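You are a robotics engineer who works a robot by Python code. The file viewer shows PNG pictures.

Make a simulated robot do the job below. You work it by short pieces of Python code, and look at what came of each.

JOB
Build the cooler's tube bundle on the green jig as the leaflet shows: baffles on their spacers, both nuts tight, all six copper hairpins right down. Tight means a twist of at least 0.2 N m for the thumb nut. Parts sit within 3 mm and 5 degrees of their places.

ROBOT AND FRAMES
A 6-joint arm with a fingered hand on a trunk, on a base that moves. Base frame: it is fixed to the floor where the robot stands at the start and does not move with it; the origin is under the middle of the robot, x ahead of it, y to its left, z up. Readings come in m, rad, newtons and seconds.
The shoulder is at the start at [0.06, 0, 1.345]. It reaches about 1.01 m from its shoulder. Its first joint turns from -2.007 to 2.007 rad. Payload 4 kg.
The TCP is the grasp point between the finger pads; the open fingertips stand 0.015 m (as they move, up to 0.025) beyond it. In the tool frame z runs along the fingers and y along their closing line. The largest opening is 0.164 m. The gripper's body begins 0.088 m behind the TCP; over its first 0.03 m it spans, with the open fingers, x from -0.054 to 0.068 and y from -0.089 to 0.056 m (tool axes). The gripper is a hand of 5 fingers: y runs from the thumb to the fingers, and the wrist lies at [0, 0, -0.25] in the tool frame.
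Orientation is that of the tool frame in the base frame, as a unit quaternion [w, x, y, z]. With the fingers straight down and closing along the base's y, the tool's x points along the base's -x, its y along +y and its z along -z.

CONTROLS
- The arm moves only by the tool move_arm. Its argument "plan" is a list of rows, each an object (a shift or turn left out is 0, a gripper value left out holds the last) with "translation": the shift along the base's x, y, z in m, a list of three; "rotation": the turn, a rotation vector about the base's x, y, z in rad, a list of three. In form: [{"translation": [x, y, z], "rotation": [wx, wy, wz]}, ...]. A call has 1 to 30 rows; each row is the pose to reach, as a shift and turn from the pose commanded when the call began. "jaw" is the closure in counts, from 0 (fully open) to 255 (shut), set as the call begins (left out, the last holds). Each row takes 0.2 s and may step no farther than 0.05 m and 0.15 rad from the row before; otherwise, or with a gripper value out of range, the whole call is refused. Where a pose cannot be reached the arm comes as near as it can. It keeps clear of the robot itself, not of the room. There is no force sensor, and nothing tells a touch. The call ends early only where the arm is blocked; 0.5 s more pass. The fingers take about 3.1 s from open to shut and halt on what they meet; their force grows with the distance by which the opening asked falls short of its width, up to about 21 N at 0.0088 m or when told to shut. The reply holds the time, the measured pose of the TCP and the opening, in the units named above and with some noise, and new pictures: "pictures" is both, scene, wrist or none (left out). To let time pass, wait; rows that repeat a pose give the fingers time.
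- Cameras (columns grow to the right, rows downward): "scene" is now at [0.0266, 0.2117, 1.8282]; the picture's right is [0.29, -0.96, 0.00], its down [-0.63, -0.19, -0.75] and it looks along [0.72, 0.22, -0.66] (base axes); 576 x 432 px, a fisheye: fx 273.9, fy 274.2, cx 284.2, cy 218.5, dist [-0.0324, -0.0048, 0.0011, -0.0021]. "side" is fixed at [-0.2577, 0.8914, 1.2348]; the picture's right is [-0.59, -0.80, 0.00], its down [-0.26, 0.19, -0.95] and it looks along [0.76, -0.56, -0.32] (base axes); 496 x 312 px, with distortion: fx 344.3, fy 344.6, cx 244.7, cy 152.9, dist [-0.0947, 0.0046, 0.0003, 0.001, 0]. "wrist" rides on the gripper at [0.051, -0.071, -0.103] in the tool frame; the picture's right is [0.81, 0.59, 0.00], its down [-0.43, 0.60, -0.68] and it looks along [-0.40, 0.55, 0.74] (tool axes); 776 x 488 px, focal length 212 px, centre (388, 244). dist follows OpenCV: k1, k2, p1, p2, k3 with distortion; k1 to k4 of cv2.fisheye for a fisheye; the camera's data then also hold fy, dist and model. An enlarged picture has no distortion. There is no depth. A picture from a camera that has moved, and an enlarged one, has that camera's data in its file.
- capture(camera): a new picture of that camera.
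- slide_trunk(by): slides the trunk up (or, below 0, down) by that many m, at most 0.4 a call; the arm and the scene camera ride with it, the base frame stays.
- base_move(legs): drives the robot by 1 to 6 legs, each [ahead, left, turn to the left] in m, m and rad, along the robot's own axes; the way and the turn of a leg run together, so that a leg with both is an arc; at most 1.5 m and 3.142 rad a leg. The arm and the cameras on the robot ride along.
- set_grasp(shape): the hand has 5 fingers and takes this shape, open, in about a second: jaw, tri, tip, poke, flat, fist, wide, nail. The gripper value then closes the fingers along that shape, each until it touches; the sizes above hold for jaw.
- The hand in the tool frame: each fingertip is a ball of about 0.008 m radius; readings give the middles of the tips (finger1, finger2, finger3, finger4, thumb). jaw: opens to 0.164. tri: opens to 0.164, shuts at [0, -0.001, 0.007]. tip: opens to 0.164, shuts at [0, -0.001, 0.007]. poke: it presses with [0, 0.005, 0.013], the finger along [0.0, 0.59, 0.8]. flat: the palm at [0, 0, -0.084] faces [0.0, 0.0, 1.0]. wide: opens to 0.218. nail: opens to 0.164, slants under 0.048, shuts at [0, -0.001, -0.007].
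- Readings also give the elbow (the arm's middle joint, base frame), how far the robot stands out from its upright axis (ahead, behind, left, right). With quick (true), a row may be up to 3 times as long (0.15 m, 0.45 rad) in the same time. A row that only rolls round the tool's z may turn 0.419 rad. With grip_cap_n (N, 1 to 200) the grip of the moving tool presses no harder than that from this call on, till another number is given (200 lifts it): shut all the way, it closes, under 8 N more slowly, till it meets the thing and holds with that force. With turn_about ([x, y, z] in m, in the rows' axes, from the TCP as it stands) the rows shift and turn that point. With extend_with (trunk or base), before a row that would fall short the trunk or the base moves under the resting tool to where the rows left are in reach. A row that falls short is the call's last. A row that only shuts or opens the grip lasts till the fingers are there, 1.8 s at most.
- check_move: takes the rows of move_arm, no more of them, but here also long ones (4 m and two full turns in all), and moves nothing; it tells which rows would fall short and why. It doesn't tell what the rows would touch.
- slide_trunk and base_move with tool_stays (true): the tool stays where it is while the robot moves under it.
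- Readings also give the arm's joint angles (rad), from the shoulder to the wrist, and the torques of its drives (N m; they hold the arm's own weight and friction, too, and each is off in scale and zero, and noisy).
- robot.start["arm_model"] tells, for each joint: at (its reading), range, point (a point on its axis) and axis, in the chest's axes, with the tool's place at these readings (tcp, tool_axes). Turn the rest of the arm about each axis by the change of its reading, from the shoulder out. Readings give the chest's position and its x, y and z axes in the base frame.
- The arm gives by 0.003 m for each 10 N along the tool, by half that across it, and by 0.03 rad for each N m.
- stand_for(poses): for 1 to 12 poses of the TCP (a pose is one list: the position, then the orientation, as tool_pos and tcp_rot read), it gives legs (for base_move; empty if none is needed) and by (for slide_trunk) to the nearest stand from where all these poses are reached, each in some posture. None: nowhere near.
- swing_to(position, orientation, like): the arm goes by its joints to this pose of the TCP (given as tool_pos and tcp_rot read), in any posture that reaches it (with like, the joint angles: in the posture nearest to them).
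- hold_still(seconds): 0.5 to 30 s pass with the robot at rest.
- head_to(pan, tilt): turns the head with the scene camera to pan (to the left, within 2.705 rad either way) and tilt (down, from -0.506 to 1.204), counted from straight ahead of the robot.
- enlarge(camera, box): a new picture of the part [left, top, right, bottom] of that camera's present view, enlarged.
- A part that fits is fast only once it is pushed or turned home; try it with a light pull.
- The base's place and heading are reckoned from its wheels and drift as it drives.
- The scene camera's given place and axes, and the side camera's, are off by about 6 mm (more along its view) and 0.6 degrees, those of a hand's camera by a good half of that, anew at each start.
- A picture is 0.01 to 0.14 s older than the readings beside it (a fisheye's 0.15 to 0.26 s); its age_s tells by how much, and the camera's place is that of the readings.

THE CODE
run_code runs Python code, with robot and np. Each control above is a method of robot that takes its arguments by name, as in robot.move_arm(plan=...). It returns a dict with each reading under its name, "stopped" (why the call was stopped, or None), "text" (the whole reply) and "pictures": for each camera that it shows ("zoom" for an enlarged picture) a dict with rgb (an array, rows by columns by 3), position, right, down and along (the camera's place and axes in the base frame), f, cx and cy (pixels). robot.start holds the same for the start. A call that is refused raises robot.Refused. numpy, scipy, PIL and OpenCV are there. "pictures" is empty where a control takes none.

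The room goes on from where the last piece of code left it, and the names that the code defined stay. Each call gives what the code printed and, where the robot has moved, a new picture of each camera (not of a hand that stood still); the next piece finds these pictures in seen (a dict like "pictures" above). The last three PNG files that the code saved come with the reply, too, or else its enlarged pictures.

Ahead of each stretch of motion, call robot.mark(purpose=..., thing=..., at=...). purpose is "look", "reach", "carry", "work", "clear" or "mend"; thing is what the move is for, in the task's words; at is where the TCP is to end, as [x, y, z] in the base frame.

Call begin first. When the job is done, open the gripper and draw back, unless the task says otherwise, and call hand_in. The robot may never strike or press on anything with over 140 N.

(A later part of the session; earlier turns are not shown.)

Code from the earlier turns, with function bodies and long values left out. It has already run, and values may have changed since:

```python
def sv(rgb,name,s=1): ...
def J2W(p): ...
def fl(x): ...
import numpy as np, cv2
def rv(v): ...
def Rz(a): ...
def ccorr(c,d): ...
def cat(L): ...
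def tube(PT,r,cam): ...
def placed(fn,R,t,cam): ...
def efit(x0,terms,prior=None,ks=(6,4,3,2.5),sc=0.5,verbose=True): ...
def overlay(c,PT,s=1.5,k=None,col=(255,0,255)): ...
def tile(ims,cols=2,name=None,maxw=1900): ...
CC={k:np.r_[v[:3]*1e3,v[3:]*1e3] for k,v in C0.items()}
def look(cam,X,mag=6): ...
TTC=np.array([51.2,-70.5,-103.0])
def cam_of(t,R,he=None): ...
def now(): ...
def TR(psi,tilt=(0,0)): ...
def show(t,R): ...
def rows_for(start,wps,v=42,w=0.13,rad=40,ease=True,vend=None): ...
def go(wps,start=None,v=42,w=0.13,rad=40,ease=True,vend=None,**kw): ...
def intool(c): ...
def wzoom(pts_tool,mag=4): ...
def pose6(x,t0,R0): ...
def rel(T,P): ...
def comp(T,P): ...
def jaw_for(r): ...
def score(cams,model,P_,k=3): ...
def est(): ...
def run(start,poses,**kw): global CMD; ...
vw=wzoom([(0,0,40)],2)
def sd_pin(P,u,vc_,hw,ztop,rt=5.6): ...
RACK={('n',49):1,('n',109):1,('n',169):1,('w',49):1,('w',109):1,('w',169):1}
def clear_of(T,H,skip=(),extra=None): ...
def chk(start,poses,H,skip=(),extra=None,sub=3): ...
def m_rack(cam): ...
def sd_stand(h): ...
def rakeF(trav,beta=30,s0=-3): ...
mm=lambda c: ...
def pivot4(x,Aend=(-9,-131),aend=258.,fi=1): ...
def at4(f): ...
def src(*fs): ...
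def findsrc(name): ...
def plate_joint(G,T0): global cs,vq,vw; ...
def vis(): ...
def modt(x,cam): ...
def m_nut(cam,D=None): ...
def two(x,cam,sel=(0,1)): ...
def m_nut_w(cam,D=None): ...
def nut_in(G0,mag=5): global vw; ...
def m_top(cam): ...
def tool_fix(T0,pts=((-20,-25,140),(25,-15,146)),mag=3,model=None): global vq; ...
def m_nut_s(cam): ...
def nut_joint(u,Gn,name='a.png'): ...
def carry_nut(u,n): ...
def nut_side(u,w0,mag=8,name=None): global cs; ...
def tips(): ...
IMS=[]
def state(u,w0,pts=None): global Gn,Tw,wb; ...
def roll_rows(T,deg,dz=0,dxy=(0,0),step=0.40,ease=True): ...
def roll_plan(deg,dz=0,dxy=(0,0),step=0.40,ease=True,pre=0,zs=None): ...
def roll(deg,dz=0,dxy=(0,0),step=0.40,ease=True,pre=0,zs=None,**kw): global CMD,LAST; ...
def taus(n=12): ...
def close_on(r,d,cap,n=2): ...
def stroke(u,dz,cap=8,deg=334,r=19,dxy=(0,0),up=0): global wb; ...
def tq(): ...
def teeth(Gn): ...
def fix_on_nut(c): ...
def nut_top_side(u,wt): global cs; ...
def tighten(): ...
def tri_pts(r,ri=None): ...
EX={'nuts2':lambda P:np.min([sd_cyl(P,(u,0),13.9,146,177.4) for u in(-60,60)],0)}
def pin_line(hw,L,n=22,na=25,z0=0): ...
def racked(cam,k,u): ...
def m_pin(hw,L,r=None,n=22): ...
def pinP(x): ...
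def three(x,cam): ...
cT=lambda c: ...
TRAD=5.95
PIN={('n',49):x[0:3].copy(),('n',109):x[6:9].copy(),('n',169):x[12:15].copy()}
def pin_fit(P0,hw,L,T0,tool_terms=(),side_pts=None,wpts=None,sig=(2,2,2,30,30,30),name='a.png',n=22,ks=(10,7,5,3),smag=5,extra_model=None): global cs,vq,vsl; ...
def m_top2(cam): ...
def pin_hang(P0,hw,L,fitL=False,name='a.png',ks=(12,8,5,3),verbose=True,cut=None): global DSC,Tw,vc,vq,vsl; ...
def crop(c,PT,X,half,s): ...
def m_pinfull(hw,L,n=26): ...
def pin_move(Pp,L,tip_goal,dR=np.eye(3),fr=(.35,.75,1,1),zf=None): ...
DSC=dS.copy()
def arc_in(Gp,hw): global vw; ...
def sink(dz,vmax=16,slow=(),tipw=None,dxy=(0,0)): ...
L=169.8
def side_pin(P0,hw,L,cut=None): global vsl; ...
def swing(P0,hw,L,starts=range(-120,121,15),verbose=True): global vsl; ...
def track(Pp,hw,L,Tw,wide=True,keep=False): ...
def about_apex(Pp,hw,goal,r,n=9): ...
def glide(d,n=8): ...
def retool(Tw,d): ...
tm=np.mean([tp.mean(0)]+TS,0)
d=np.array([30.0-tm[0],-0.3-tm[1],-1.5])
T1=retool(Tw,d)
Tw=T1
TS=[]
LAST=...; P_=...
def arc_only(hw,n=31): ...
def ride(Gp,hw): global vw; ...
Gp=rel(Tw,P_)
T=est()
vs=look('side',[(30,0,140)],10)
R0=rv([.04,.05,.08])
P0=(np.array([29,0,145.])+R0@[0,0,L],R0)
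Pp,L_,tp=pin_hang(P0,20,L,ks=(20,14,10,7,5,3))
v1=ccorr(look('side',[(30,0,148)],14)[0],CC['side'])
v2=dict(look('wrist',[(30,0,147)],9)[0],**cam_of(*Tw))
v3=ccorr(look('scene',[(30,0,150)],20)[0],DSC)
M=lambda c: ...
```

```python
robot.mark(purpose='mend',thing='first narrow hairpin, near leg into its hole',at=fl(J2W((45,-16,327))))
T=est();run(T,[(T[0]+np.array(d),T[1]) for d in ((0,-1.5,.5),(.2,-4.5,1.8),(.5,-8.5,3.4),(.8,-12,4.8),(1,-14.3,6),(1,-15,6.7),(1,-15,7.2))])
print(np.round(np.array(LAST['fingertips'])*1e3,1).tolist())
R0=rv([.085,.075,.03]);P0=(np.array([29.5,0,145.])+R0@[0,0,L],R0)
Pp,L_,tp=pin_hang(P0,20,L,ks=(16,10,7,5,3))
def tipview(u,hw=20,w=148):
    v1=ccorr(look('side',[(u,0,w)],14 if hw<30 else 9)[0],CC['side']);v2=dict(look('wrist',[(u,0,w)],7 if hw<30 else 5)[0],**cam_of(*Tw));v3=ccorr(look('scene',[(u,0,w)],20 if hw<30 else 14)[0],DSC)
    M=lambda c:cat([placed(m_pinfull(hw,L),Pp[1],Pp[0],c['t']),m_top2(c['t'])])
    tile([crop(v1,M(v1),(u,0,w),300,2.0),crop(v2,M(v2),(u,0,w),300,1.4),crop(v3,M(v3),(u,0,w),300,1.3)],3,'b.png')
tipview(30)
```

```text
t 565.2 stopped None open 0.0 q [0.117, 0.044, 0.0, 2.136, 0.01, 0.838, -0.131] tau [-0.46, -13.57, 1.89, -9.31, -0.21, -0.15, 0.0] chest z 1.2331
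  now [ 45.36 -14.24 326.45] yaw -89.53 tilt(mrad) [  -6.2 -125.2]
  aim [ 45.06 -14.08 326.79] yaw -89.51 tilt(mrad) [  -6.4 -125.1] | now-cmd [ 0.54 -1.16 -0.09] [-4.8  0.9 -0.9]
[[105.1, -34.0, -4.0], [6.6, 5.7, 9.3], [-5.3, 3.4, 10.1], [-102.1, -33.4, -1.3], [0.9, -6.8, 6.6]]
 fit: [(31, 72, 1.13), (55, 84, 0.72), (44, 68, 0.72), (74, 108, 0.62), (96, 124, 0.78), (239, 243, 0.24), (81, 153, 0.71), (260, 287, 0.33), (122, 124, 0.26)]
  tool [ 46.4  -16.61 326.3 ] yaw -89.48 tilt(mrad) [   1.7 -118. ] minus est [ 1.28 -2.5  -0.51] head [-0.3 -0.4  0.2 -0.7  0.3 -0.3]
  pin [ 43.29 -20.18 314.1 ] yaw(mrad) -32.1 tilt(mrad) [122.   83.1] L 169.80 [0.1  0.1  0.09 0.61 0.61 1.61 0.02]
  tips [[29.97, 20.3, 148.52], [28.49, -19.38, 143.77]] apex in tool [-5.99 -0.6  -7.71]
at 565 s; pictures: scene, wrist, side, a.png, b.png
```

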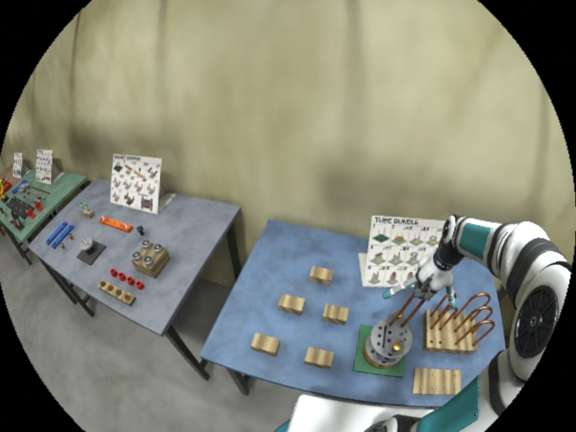

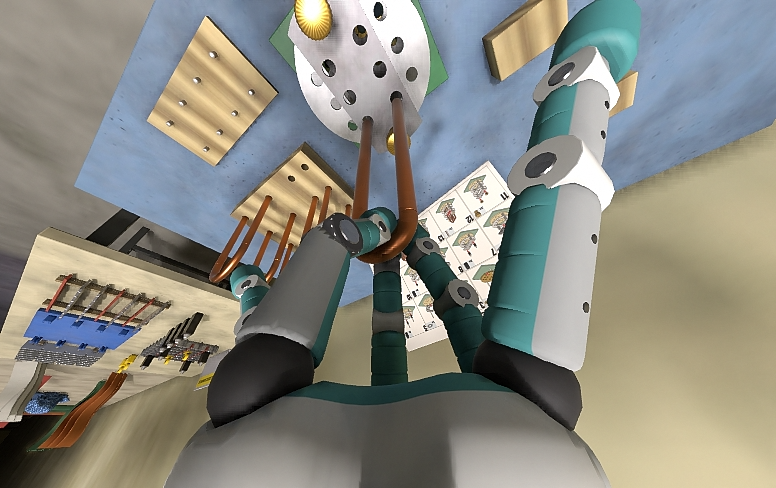

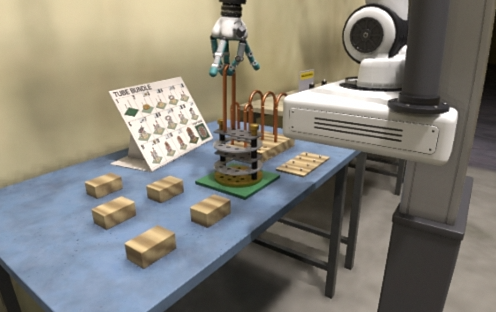

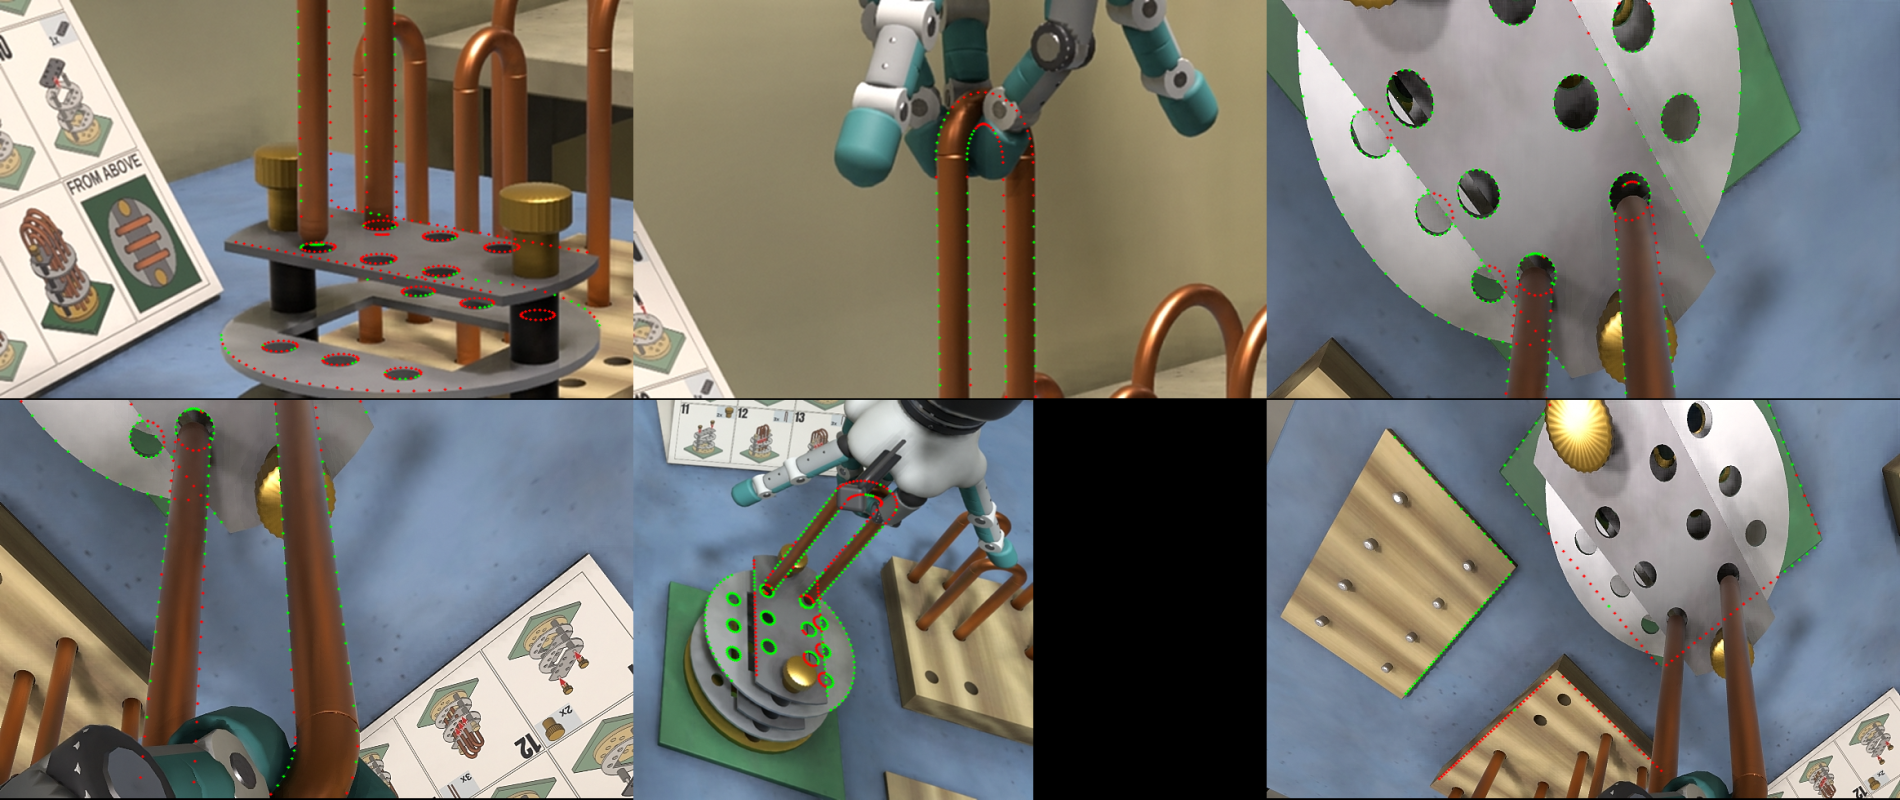

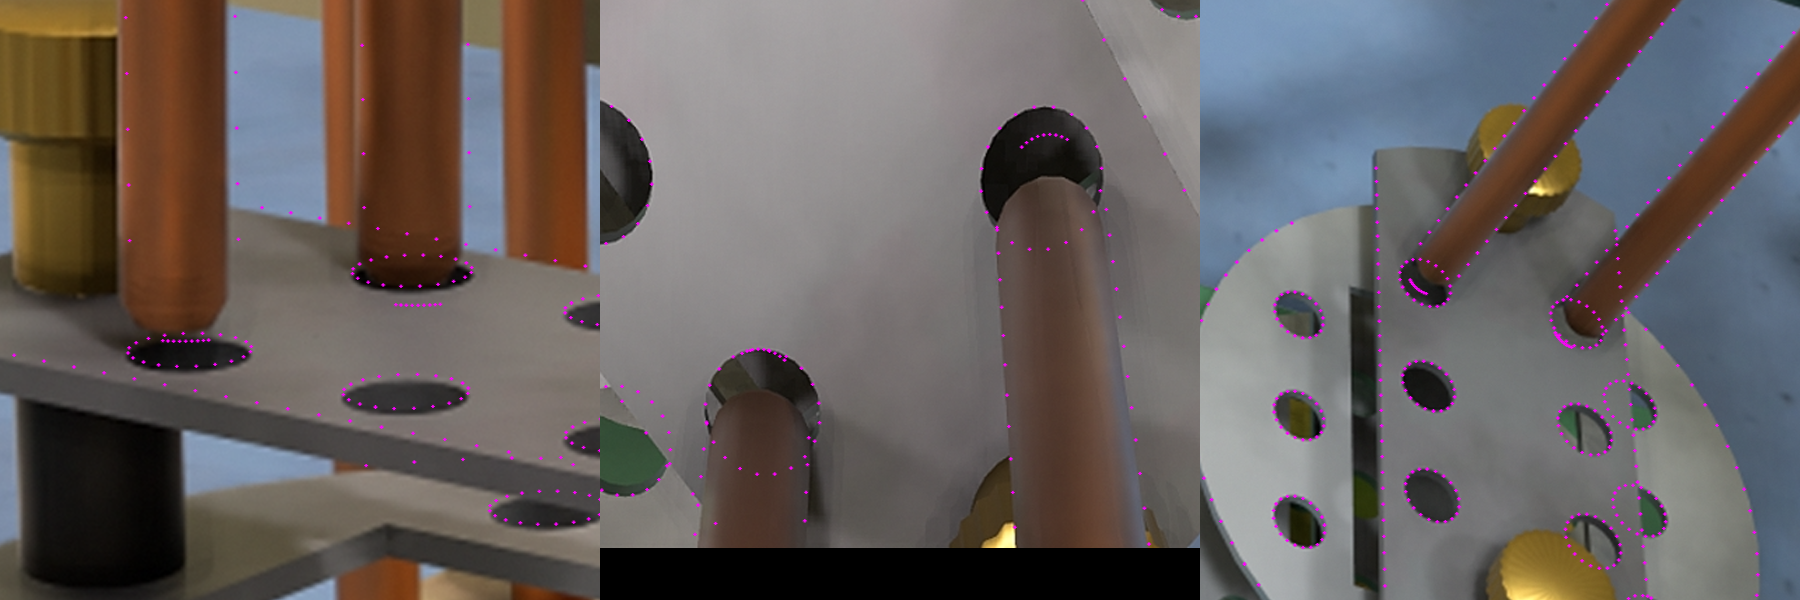

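```python
print(LAST['time_s'],show(*now()))
R0=rv([.10,.075,-.045]);P0=(np.array([31.8,-1.7,147.6])+R0@[0,0,L],R0)
Pp,L_,tp=pin_hang(P0,20,L,ks=(8,6,4,3))
tipview(30)
```

```text
565.2 [ 45.36 -14.24 326.45] yaw -89.53 tilt(mrad) [  -6.2 -125.2]
 fit: [(46, 68, 0.64), (80, 85, 0.32), (55, 66, 0.21), (84, 102, 0.41), (97, 135, 0.71), (238, 242, 0.23), (78, 151, 0.81), (254, 283, 0.35), (115, 117, 0.3)]
  tool [ 46.58 -16.55 326.12] yaw -89.46 tilt(mrad) [   1.4 -117.3] minus est [ 1.46 -2.44 -0.69] head [-0.2 -0.   0.2 -0.2  0.1 -0.2]
  pin [ 42.03 -19.48 316.1 ] yaw(mrad) -44.6 tilt(mrad) [104.6  57.1] L 169.80 [0.1  0.1  0.1  0.62 0.61 1.38 0.02]
  tips [[33.31, 18.11, 149.53], [31.41, -21.64, 145.47]] apex in tool [ -4.98  -2.28 -10.17]
at 565 s; pictures: a.png, b.png
```

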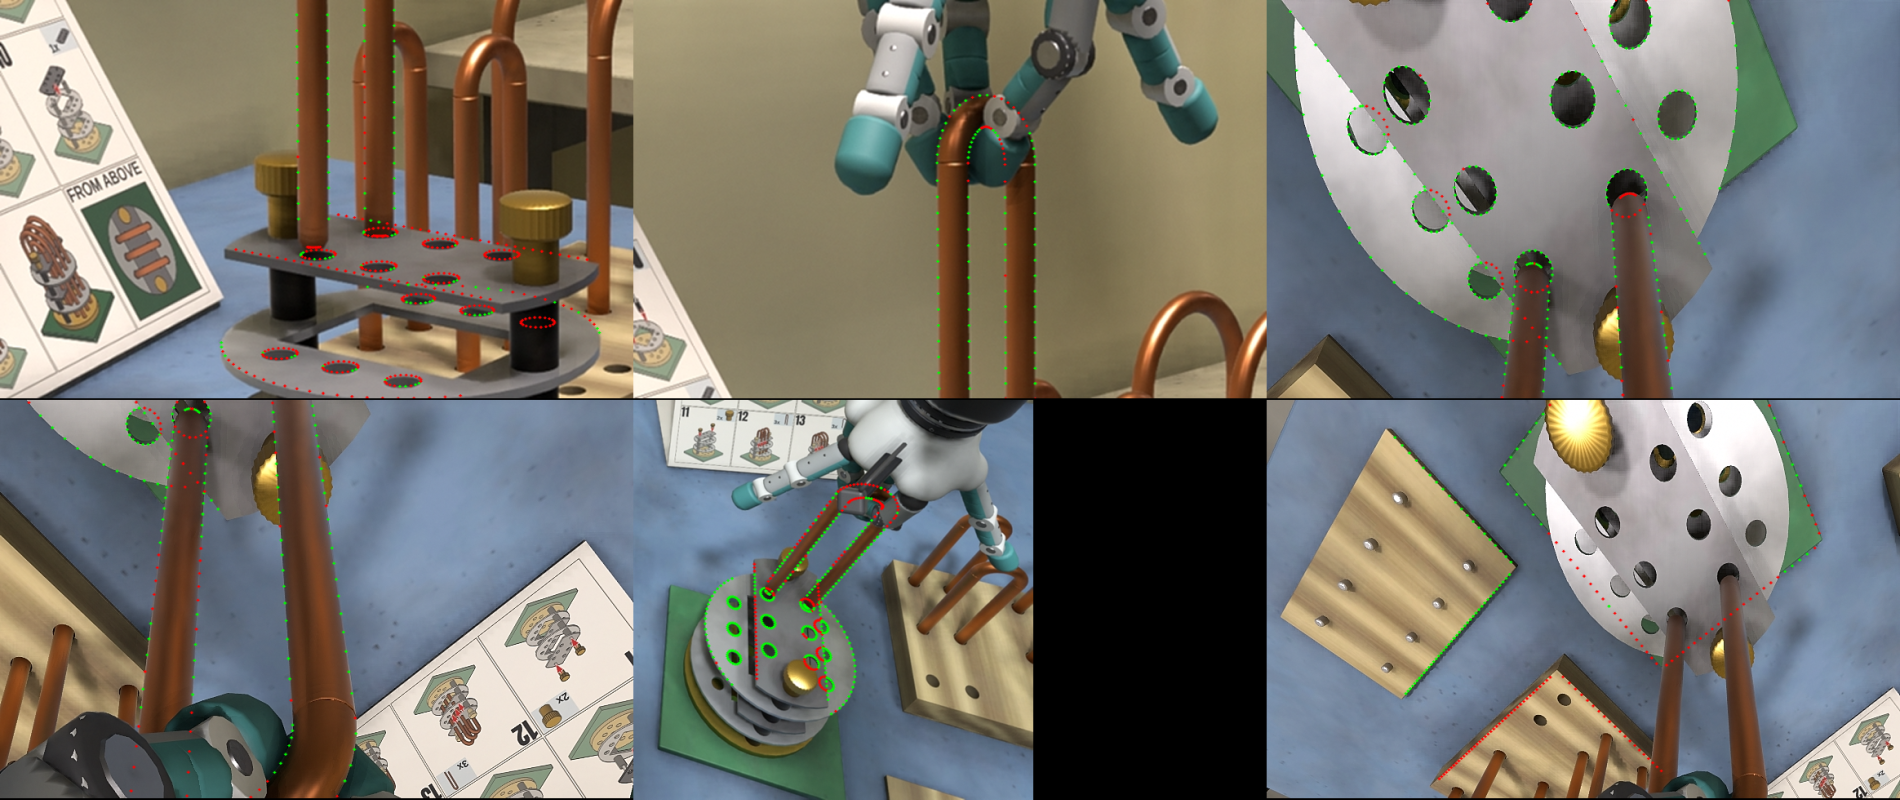

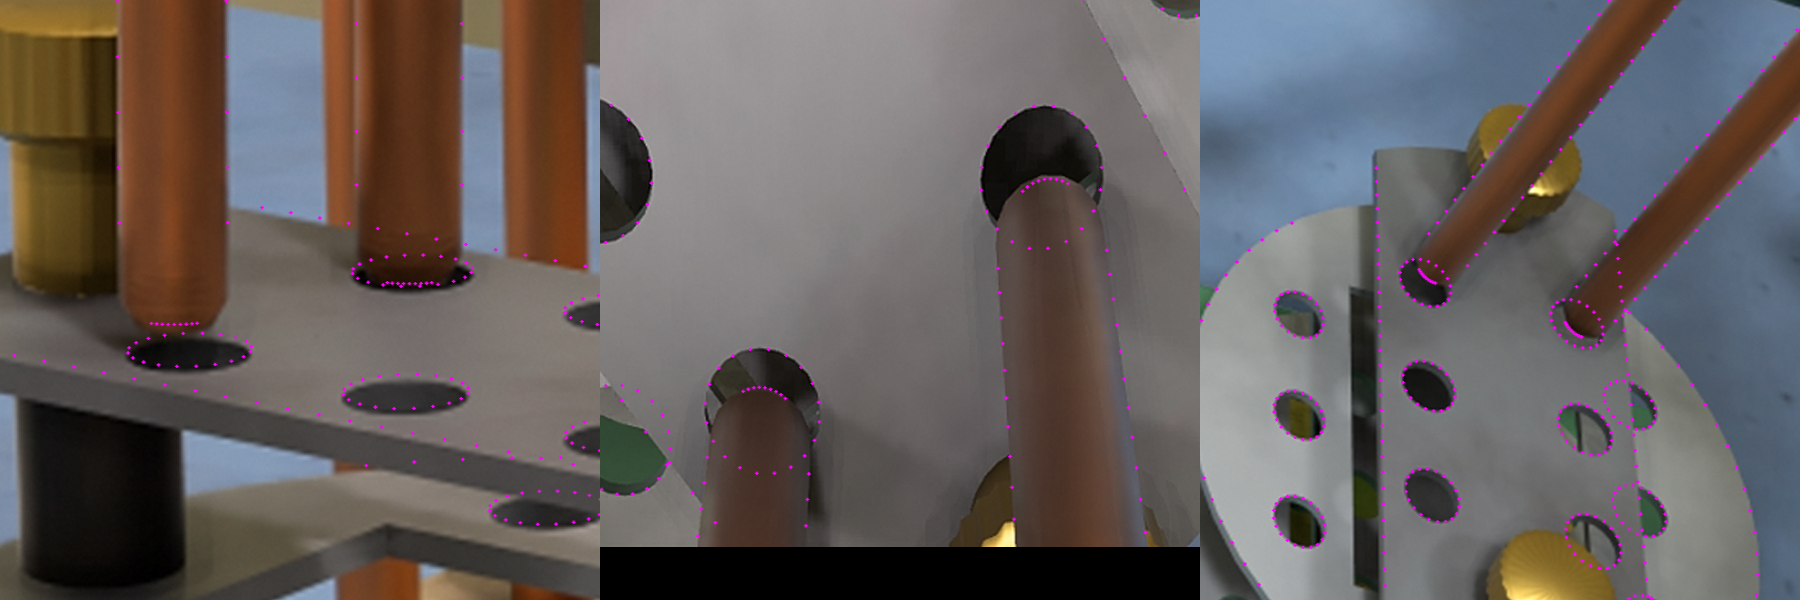

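```python
robot.mark(purpose='carry',thing='first narrow hairpin into the far row',at=fl(J2W((30,0,200))))
T=est();ax=Pp[0]+Pp[1]@[0,0,20]
rows=[(ax+np.array(d)+Rz(.045*a)@(T[0]-ax),Rz(.045*a)@T[1]) for a,d in ((.3,(-.5,.2,-.4)),(.75,(-1.5,.6,-1)),(1,(-2.2,1,-1.6)),(1,(-2.5,1.3,-2.6)),(1,(-2.6,1.6,-4.2)),(1,(-2.8,2,-6.5)),(1,(-3,2.4,-9)),(1,(-3.1,2.7,-11)))]
run(T,rows);print(np.round(np.array(LAST['fingertips'])*1e3,1).tolist())
vs=look('side',[(30,0,140)],10)+look('side',[(35,-10,300)],6);vq=look('wrist',[(30,0,147)],5)
tile([cv2.resize(v['rgb'],None,fx=1.55,fy=1.55) for v in vs]+[vq[0]['rgb']],3,'a.png');
```

```text
t 567.3 stopped None open 0.0 q [0.113, 0.047, 0.0, 2.162, 0.017, 0.806, -0.18] tau [0.32, -12.69, 1.83, -9.6, -0.09, -0.15, -0.09] chest z 1.2331
  now [ 40.05 -10.14 314.88] yaw -86.80 tilt(mrad) [  -3.3 -126.4]
  aim [ 41.68 -11.33 315.81] yaw -86.93 tilt(mrad) [  -0.7 -125.3] | now-cmd [-1.34  0.15 -0.66] [-7.8 -0.4  1.5]
[[93.7, -30.7, 5.0], [7.3, 3.4, 8.5], [-6.7, 2.2, 10.2], [-90.1, -28.3, 5.5], [0.9, -6.8, 6.6]]
at 567 s; pictures: scene, wrist, side, a.png
```

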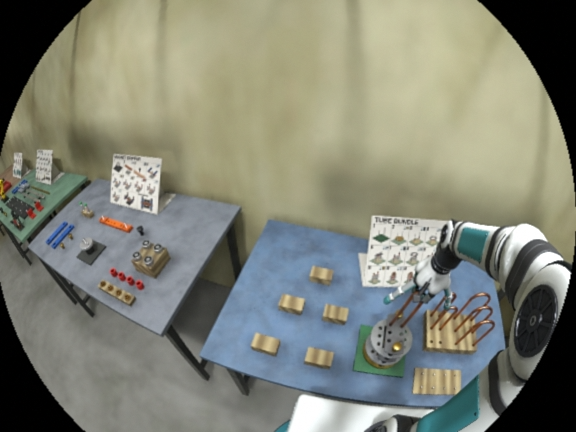

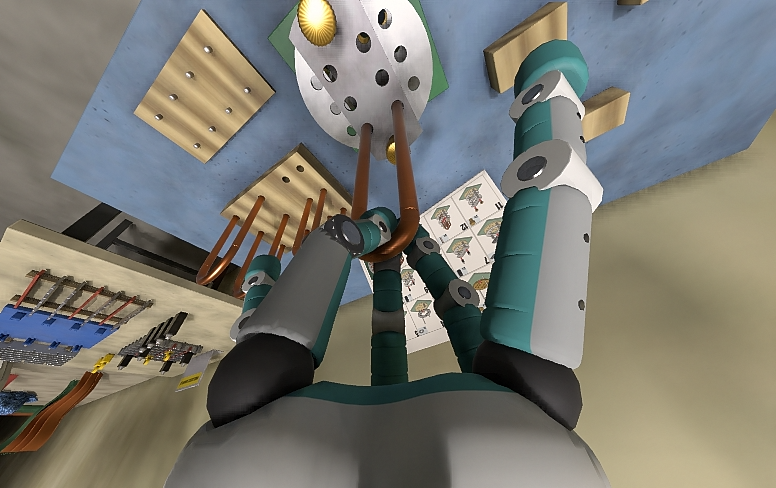

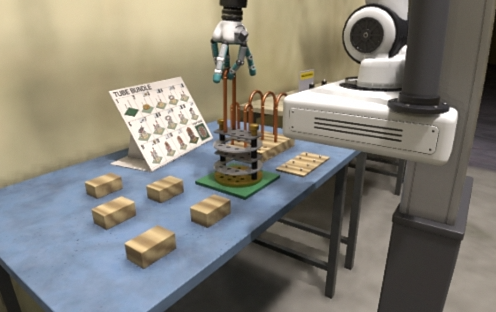

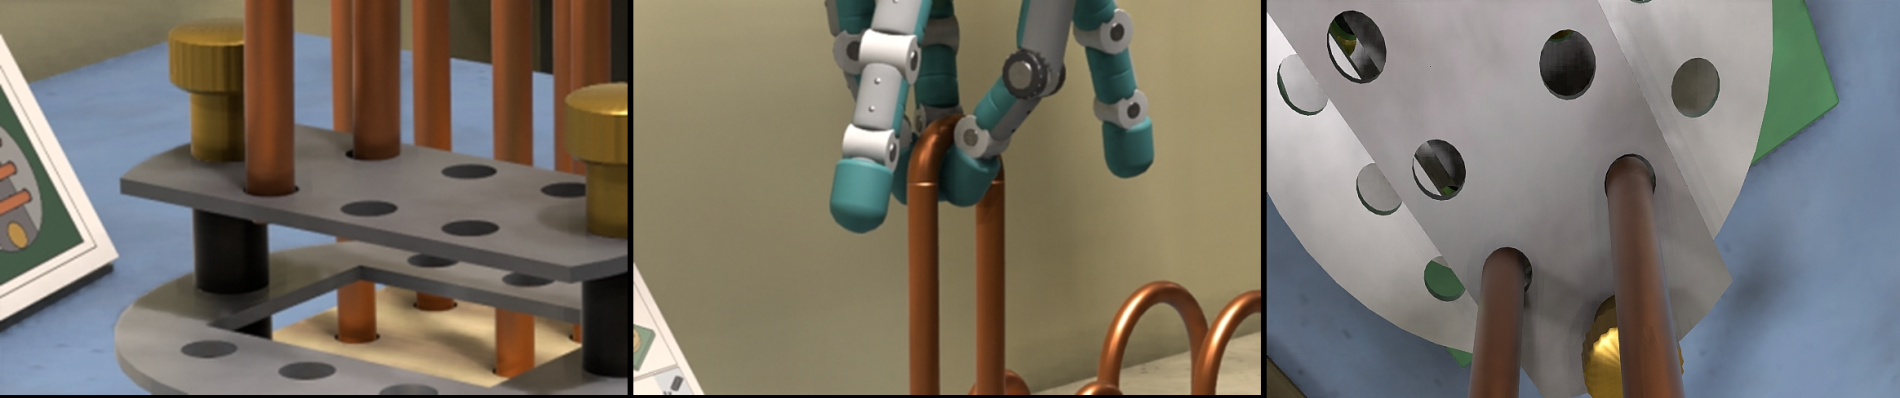

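```python
T=est();go([(T[0]+(-9,14,-22),T[1]),(T[0]+(-10,16.5,-48),T[1])],start=T,v=8,rad=8);print(np.round(np.array(LAST['fingertips'])*1e3,1).tolist())
P0=(np.array([30,-1,258.5]),np.eye(3))
Pp,L_,tp=pin_hang(P0,20,L,ks=(14,10,6,4,3),cut=149)
vs=look('side',[(30,0,90)],9);sv(vs[0]['rgb'],'b.png',1.8)
```

```text
t 569.6 stopped None open 0.0 q [0.075, 0.103, 0.0, 2.241, 0.01, 0.67, -0.138] tau [-0.7, -13.35, 1.7, -8.14, -0.13, -0.15, -0.06] chest z 1.2331
  now [ 30.51   4.78 266.21] yaw -86.86 tilt(mrad) [  -3.6 -125.5]
  aim [ 31.67   5.17 267.81] yaw -86.93 tilt(mrad) [  -0.7 -125.3] | now-cmd [-0.87 -1.42 -1.33] [-8.   0.5  0.4]
[[89.7, -29.0, 5.1], [5.2, 3.8, 9.2], [-5.0, 2.5, 10.4], [-89.0, -29.4, 5.1], [0.9, -6.8, 6.6]]
 fit: [(43, 50, 0.36), (73, 91, 0.4), (40, 47, 0.42), (66, 95, 0.54), (53, 89, 0.82), (209, 244, 0.3), (75, 148, 0.92), (251, 281, 0.36), (139, 141, 0.2)]
  tool [ 31.79   3.43 267.35] yaw -86.73 tilt(mrad) [   5.  -119.5] minus est [ 0.18 -1.75 -0.43] head [-0.1 -1.1  0.5 -1.   0.4  0.5]
  pin [ 27.33   0.14 261.52] yaw(mrad) -29.9 tilt(mrad) [  2.1 -22.6] L 169.80 [0.12 0.09 0.18 1.1  1.66 1.46 0.02]
  tips [[31.76, 20.49, 91.82], [30.57, -19.49, 91.71]] apex in tool [ -3.08  -3.37 -14.66]
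at 570 s; pictures: scene, wrist, side, a.png, b.png
```

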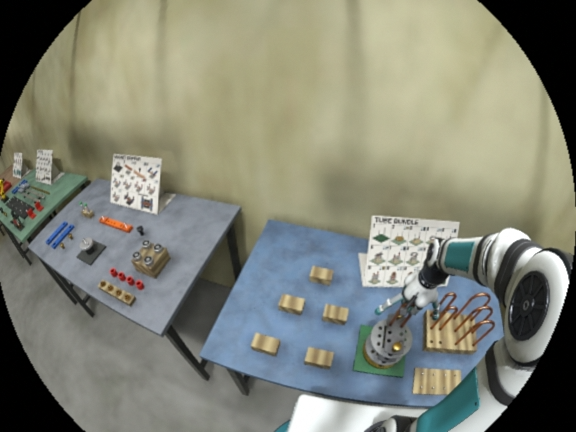

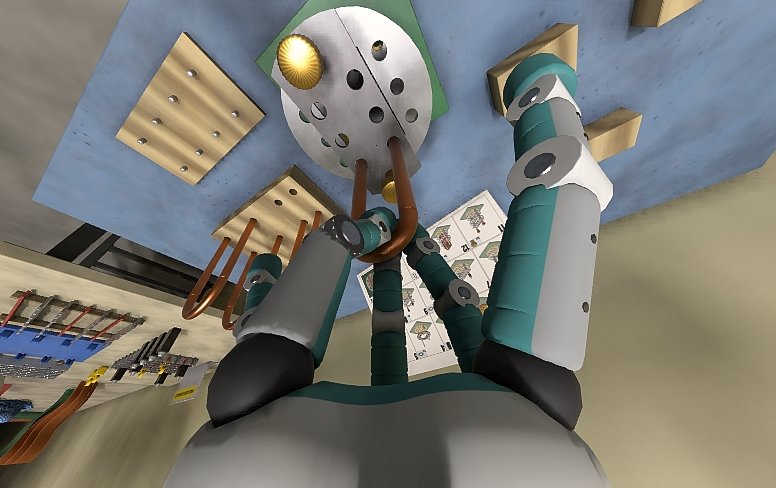

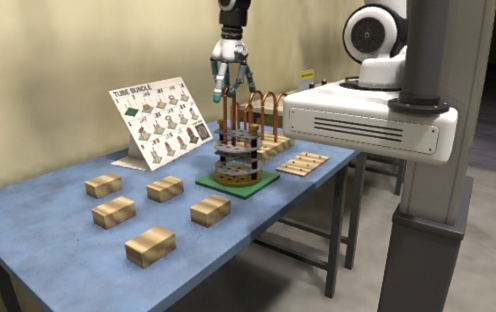

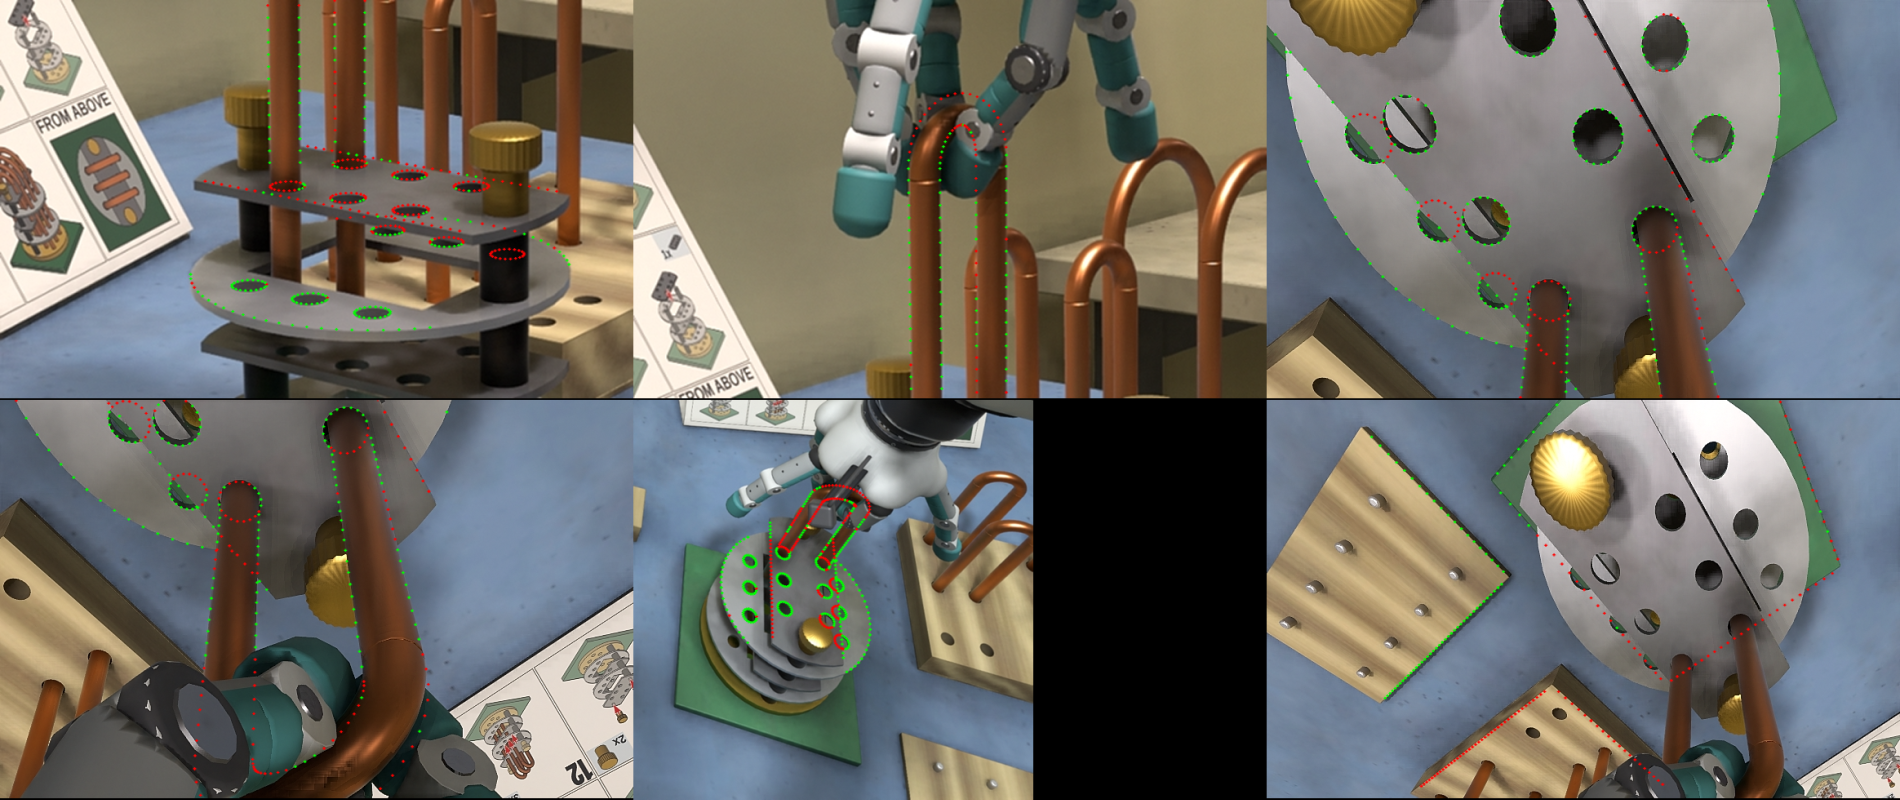

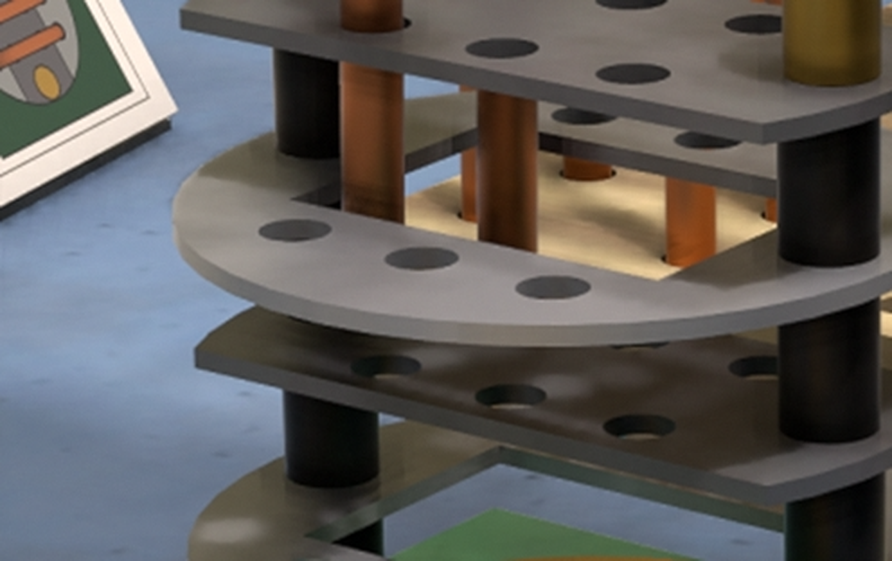

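```python
T=est();ax=Pp[0]+Pp[1]@[0,0,20]
rows=[(ax+np.array(d)+Rz(.018*a)@(T[0]-ax),Rz(.018*a)@T[1]) for a,d in ((.4,(1.2,0,-1.5)),(.85,(2.5,0,-3.5)),(1,(3,0,-6)),(1,(3,0,-8.5)),(1,(3,0,-11)),(1,(3,0,-14)),(1,(3,0,-18)),(1,(3,0,-21)))]
run(T,rows);print(np.round(np.array(LAST['fingertips'])*1e3,1).tolist())
vs=look('side',[(30,0,75)],9)+look('side',[(30,0,240)],7);vq=wzoom([(0,0,-8)],3.5)
tile([cv2.resize(v['rgb'],None,fx=1.55,fy=1.55) for v in vs]+[vq[0]['rgb']],3,'a.png');
```

```text
t 571.7 stopped None open 0.0 q [0.073, 0.154, 0.0, 2.241, 0.012, 0.62, -0.147] tau [-0.66, -14.57, 1.64, -7.56, -0.14, -0.14, -0.02] chest z 1.2331
  now [ 33.32   6.34 245.59] yaw -86.26 tilt(mrad) [  -1.1 -125.8]
  aim [ 34.52   5.26 246.78] yaw -85.90 tilt(mrad) [   1.5 -125.2] | now-cmd [-0.98  0.05 -0.95] [-6.9  0.1 -7. ]
[[89.7, -29.0, 5.1], [5.2, 3.8, 9.2], [-5.0, 2.5, 10.4], [-89.0, -29.4, 5.1], [0.9, -6.8, 6.6]]
at 572 s; pictures: scene, wrist, side, a.png
```

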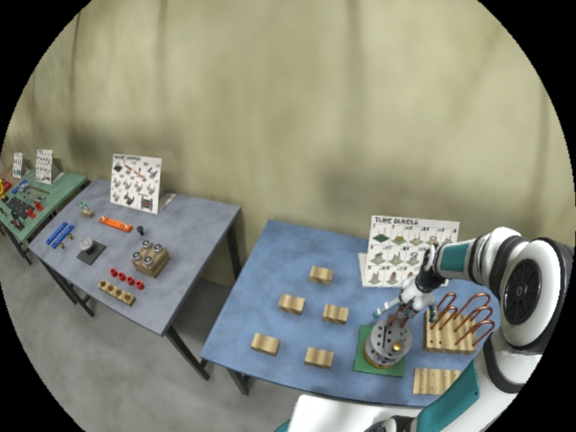

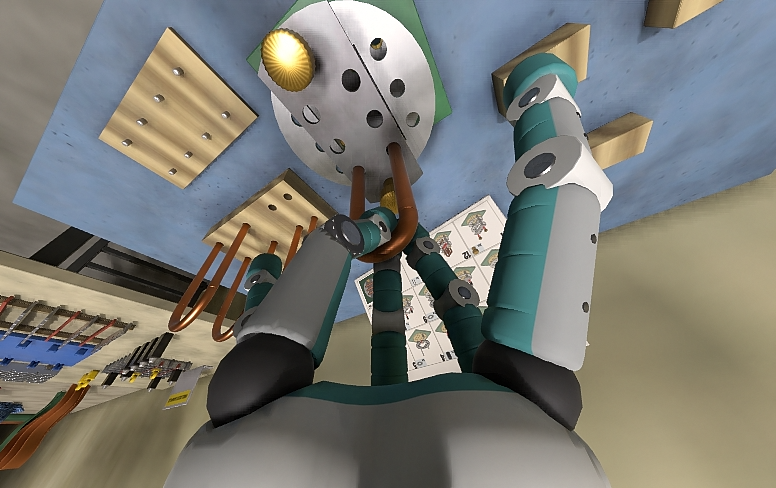

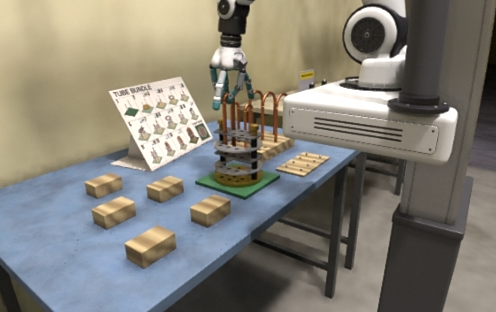

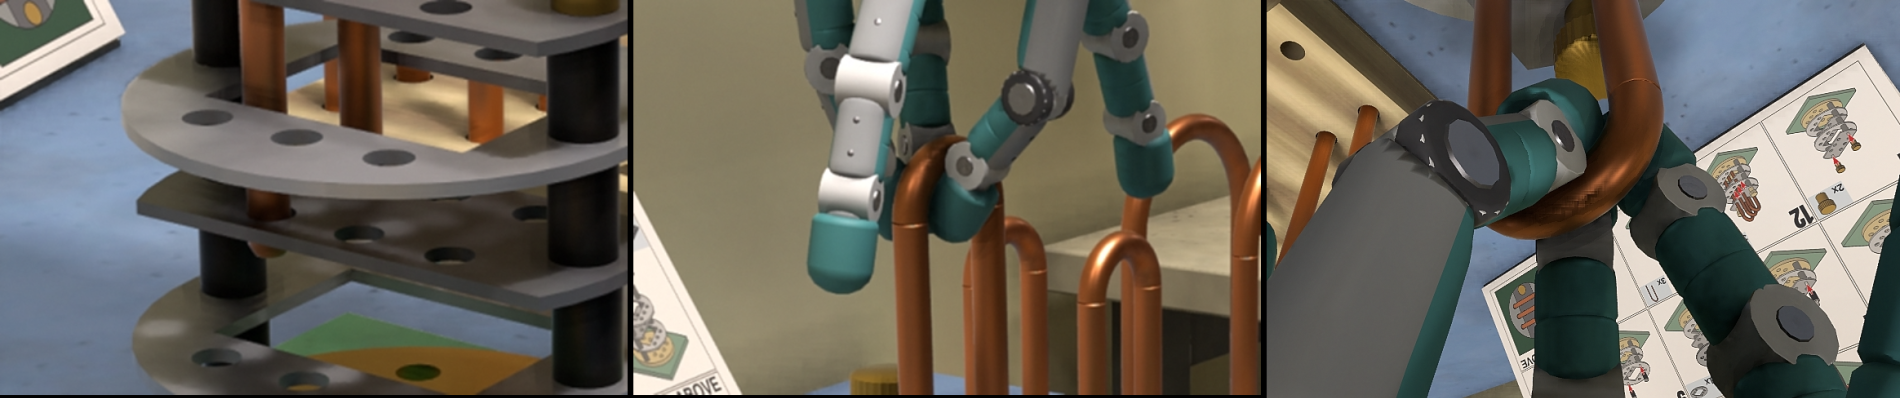

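```python
T=est();go([(T[0]+(-.5,-.3,-49.5),T[1])],start=T,v=13);assert LAST['stopped'] is None
im0=wzoom([(0,0,-8)],3.5)[0]['rgb']
robot.mark(purpose='clear',thing='first narrow hairpin',at=fl(J2W((31,0,197))))
T=est();run(T,[(T[0]+np.array([-3.5,-3,0])*a,T[1]) for a in (.25,.6,.9,1)],jaw=jaw_for(21));print(np.round(np.array(LAST['fingertips'])*1e3,1).tolist())
def seat_h(u,hw,w0=171.,pts=None):
    """height of the tips of a hairpin in the stack, from its bend in the side camera"""
    cs=ccorr(look('side',[(u,0,w0+hw*.3)],8 if hw<30 else 6)[0],CC['side']);m=m_pin(hw,18,n=6);res=[]
    ps=lambda x:(np.array([u+.81*x[0],.58*x[0],w0+x[1]]),np.eye(3))
    for dz in np.arange(-3,15,2.):
        x,sd=efit([0,dz],[((lambda x:cs),lambda x,cam:placed(m,*ps(x)[::-1],cam))],prior=lambda x:(x-[0,dz])/np.array([1,3]),ks=(6,4,3),verbose=False);res.append((score([cs],m,ps(x)),x))
    s,x=max(res,key=lambda r:r[0]);print('  arc centre w %.2f sideways %.2f score %d'%(w0+x[1],x[0],s),[int(r[0]) for r in res]);IMS.append(overlay(cs,placed(m,*ps(x)[::-1],cs['t']),1.55,k=3));return w0+x[1]
h=seat_h(30,20);vs=look('side',[(30,0,15)],9)
tile([im0,IMS[-1],cv2.resize(vs[0]['rgb'],None,fx=1.55,fy=1.55),wzoom([(0,0,5)],3.5)[0]['rgb']],2,'a.png');
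```

```text
t 573.6 stopped None open 0.0 q [0.075, 0.262, 0.0, 2.265, 0.016, 0.489, -0.161] tau [-0.02, -14.83, 1.78, -7.1, -0.04, -0.05, -0.03] chest z 1.2331
  now [ 33.22   5.78 197.36] yaw -85.80 tilt(mrad) [  -2.2 -124.5]
  aim [ 34.02   4.97 197.28] yaw -85.90 tilt(mrad) [   1.5 -125.2] | now-cmd [-0.57 -0.21  0.33] [-8.9  1.4  0.9]
t 574.9 stopped None open 0.0267 q [0.084, 0.257, 0.0, 2.274, 0.017, 0.485, -0.171] tau [-0.5, -14.98, 1.81, -6.44, -0.18, -0.02, -0.04] chest z 1.2332
  now [ 28.43   2.47 195.36] yaw -85.76 tilt(mrad) [  -0.9 -125.1]
  aim [ 30.52   1.97 197.28] yaw -85.90 tilt(mrad) [   1.5 -125.2] | now-cmd [-1.86 -0.52 -1.68] [-7.7  0.8  1.6]
[[108.1, -34.6, -7.2], [13.4, 18.4, 6.2], [-11.8, 16.7, 7.2], [-108.1, -35.8, -7.9], [0.4, -21.6, 7.0]]
  arc centre w 170.69 sideways -1.44 score 55 [55, 55, 55, 55, 25, 25, 25, 19, 14]
at 575 s; pictures: scene, wrist, side, a.png
```

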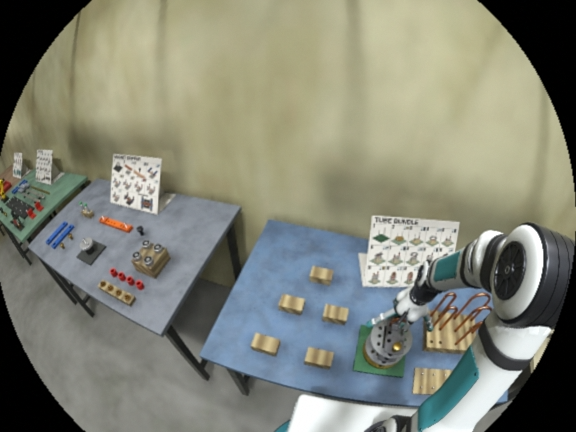

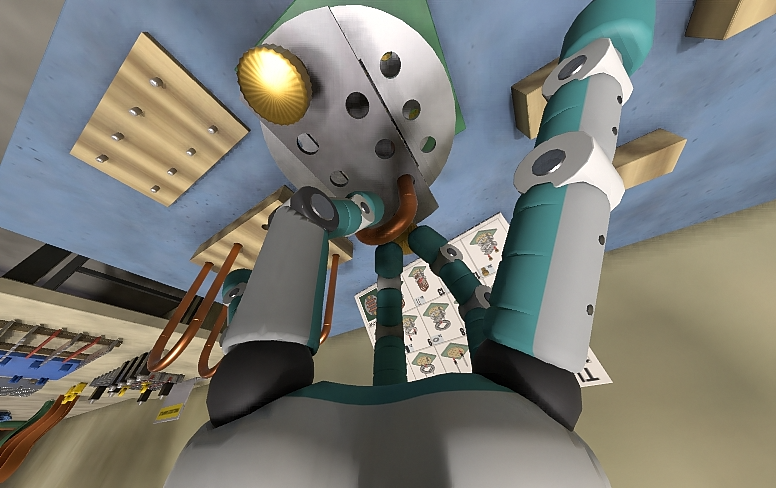

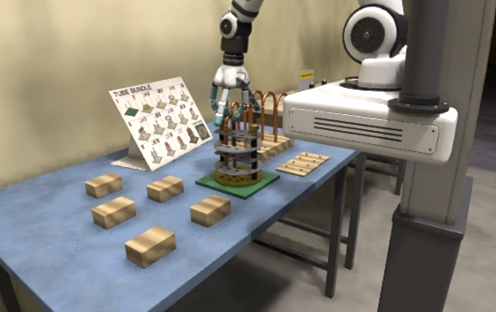

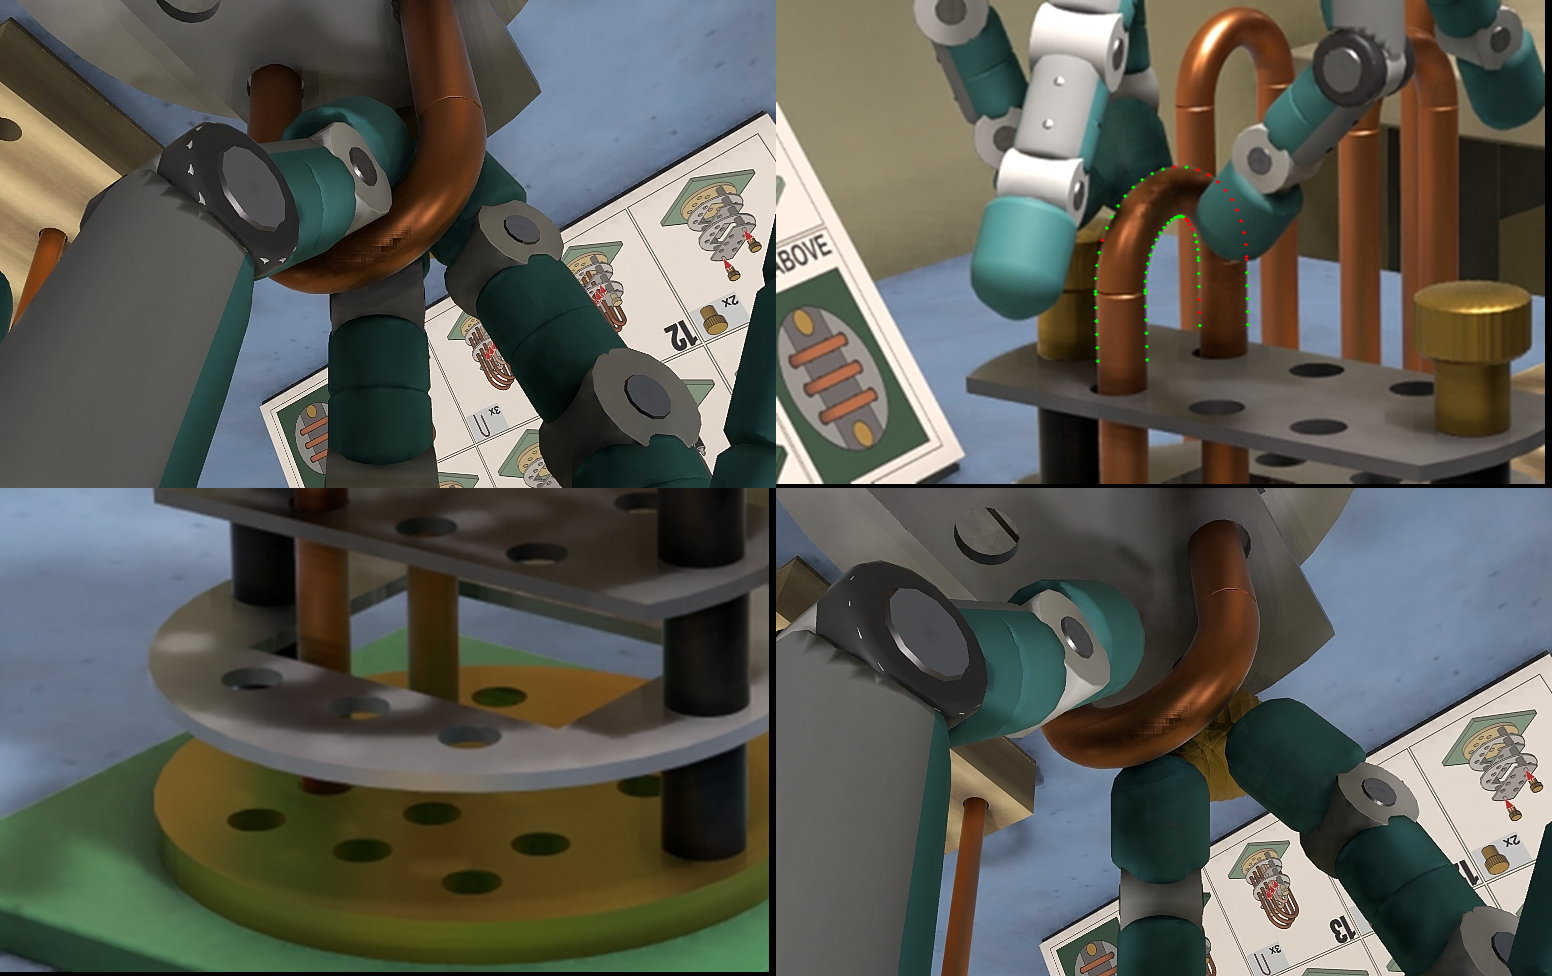

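```python
INS=[(30,20)]
def sd_ins(P): return np.min([sd_pin(P,u,0,hw,170.7+hw+6,6.0) for u,hw in INS],0)
def sd_racked(P): return np.min([sd_pin(P,u+1.2,-210.3,20,188.6,6.0) if k=='n' else sd_pin(P,u+1.2,-350.3,45,213.6,6.0) for k,u in RACK],0) if RACK else np.full(len(P),99.)
EX['ins']=sd_ins;EX['racked']=sd_racked
for u in (49,109,169): PIN[('w',u)]=np.array([u+1.2,-350.3,162.6])
def hover_pin(key,name):
    global Pp,Tw
    hw=20 if key[0]=='n' else 45;c=PIN[key];T=est();top=c[2]+hw;hi=max(243,T[0][2]+30,top+50)
    wp=[((T[0][0]-2,T[0][1],hi-4),T[1]),((c[0]+1,c[1]+12,hi),TR(-90)),((c[0]+1,c[1],top+26),TR(-90))]
    rows=rows_for(T,wp,40,.13,22,True,None);cl=chk(rows[1],rows[2:],tri_pts(22,(118,-11)),extra=EX);assert cl>3
    robot.mark(purpose='reach',thing=name,at=fl(J2W((c[0]+1,c[1],top+3.5))))
    run(T,rows,jaw=jaw_for(22),grip_cap_n=200);assert LAST['stopped'] is None
    Pp,Tw=pin_fit((c,np.eye(3)),hw,130,est(),[(look('wrist',[(20,-170,0)],2)[0],m_rack)],sig=(.4,.4,.3,4,4,4))
hover_pin(('n',109),'second narrow hairpin')
for r in (14,17,21):
    print(r,[(w,clear_of((np.array([1.,0,w]),TR(-90)),tri_pts(r,(108,-2)),extra=EX)[:2]) for w in (194,197,200,203)])
```

```text
clearance (np.float64(14.0), 'racked', 'f3.2')
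t 578.1 stopped None open 0.0268 q [0.456, 0.586, 0.0, 1.7, 0.005, 0.853, -0.457] tau [-0.39, -21.78, 1.63, -8.36, -0.24, 0.14, -0.02] chest z 1.2325
  now [ 111.26 -210.26  208.94] yaw -89.95 tilt(mrad) [ 2.5 -2.8]
  aim [ 111.2  -210.29  208.54] yaw -90.00 tilt(mrad) [0. 0.] | now-cmd [ 0.3  -1.    0.64] [-2.5 -1.8  0.9]
 fit: [(79, 89, 0.36), (87, 102, 0.26), (81, 92, 0.27), (60, 84, 0.09)]
  pin [ 110.54 -210.41  162.72] yaw(mrad) 2.1 tilt(mrad) [-1.9  1.9] [0.15 0.2  0.12 1.61 1.45 1.54]
  tool [ 113.19 -210.91  208.72] yaw -89.95 tilt(mrad) [ 1.1 -1.7] apex in tool [ 0.51 -2.65 26.  ]
14 [(194, (np.float64(-1.6), 'ins')), (197, (np.float64(0.0), 'ins')), (200, (np.float64(1.9), 'ins')), (203, (np.float64(3.6), 'ins'))]
17 [(194, (np.float64(-2.9), 'ins')), (197, (np.float64(-1.0), 'ins')), (200, (np.float64(0.4), 'ins')), (203, (np.float64(2.2), 'ins'))]
21 [(194, (np.float64(-4.4), 'ins')), (197, (np.float64(-2.9), 'ins')), (200, (np.float64(-1.1), 'ins')), (203, (np.float64(0.3), 'ins'))]
at 578 s; pictures: scene, wrist, side, a.png
```

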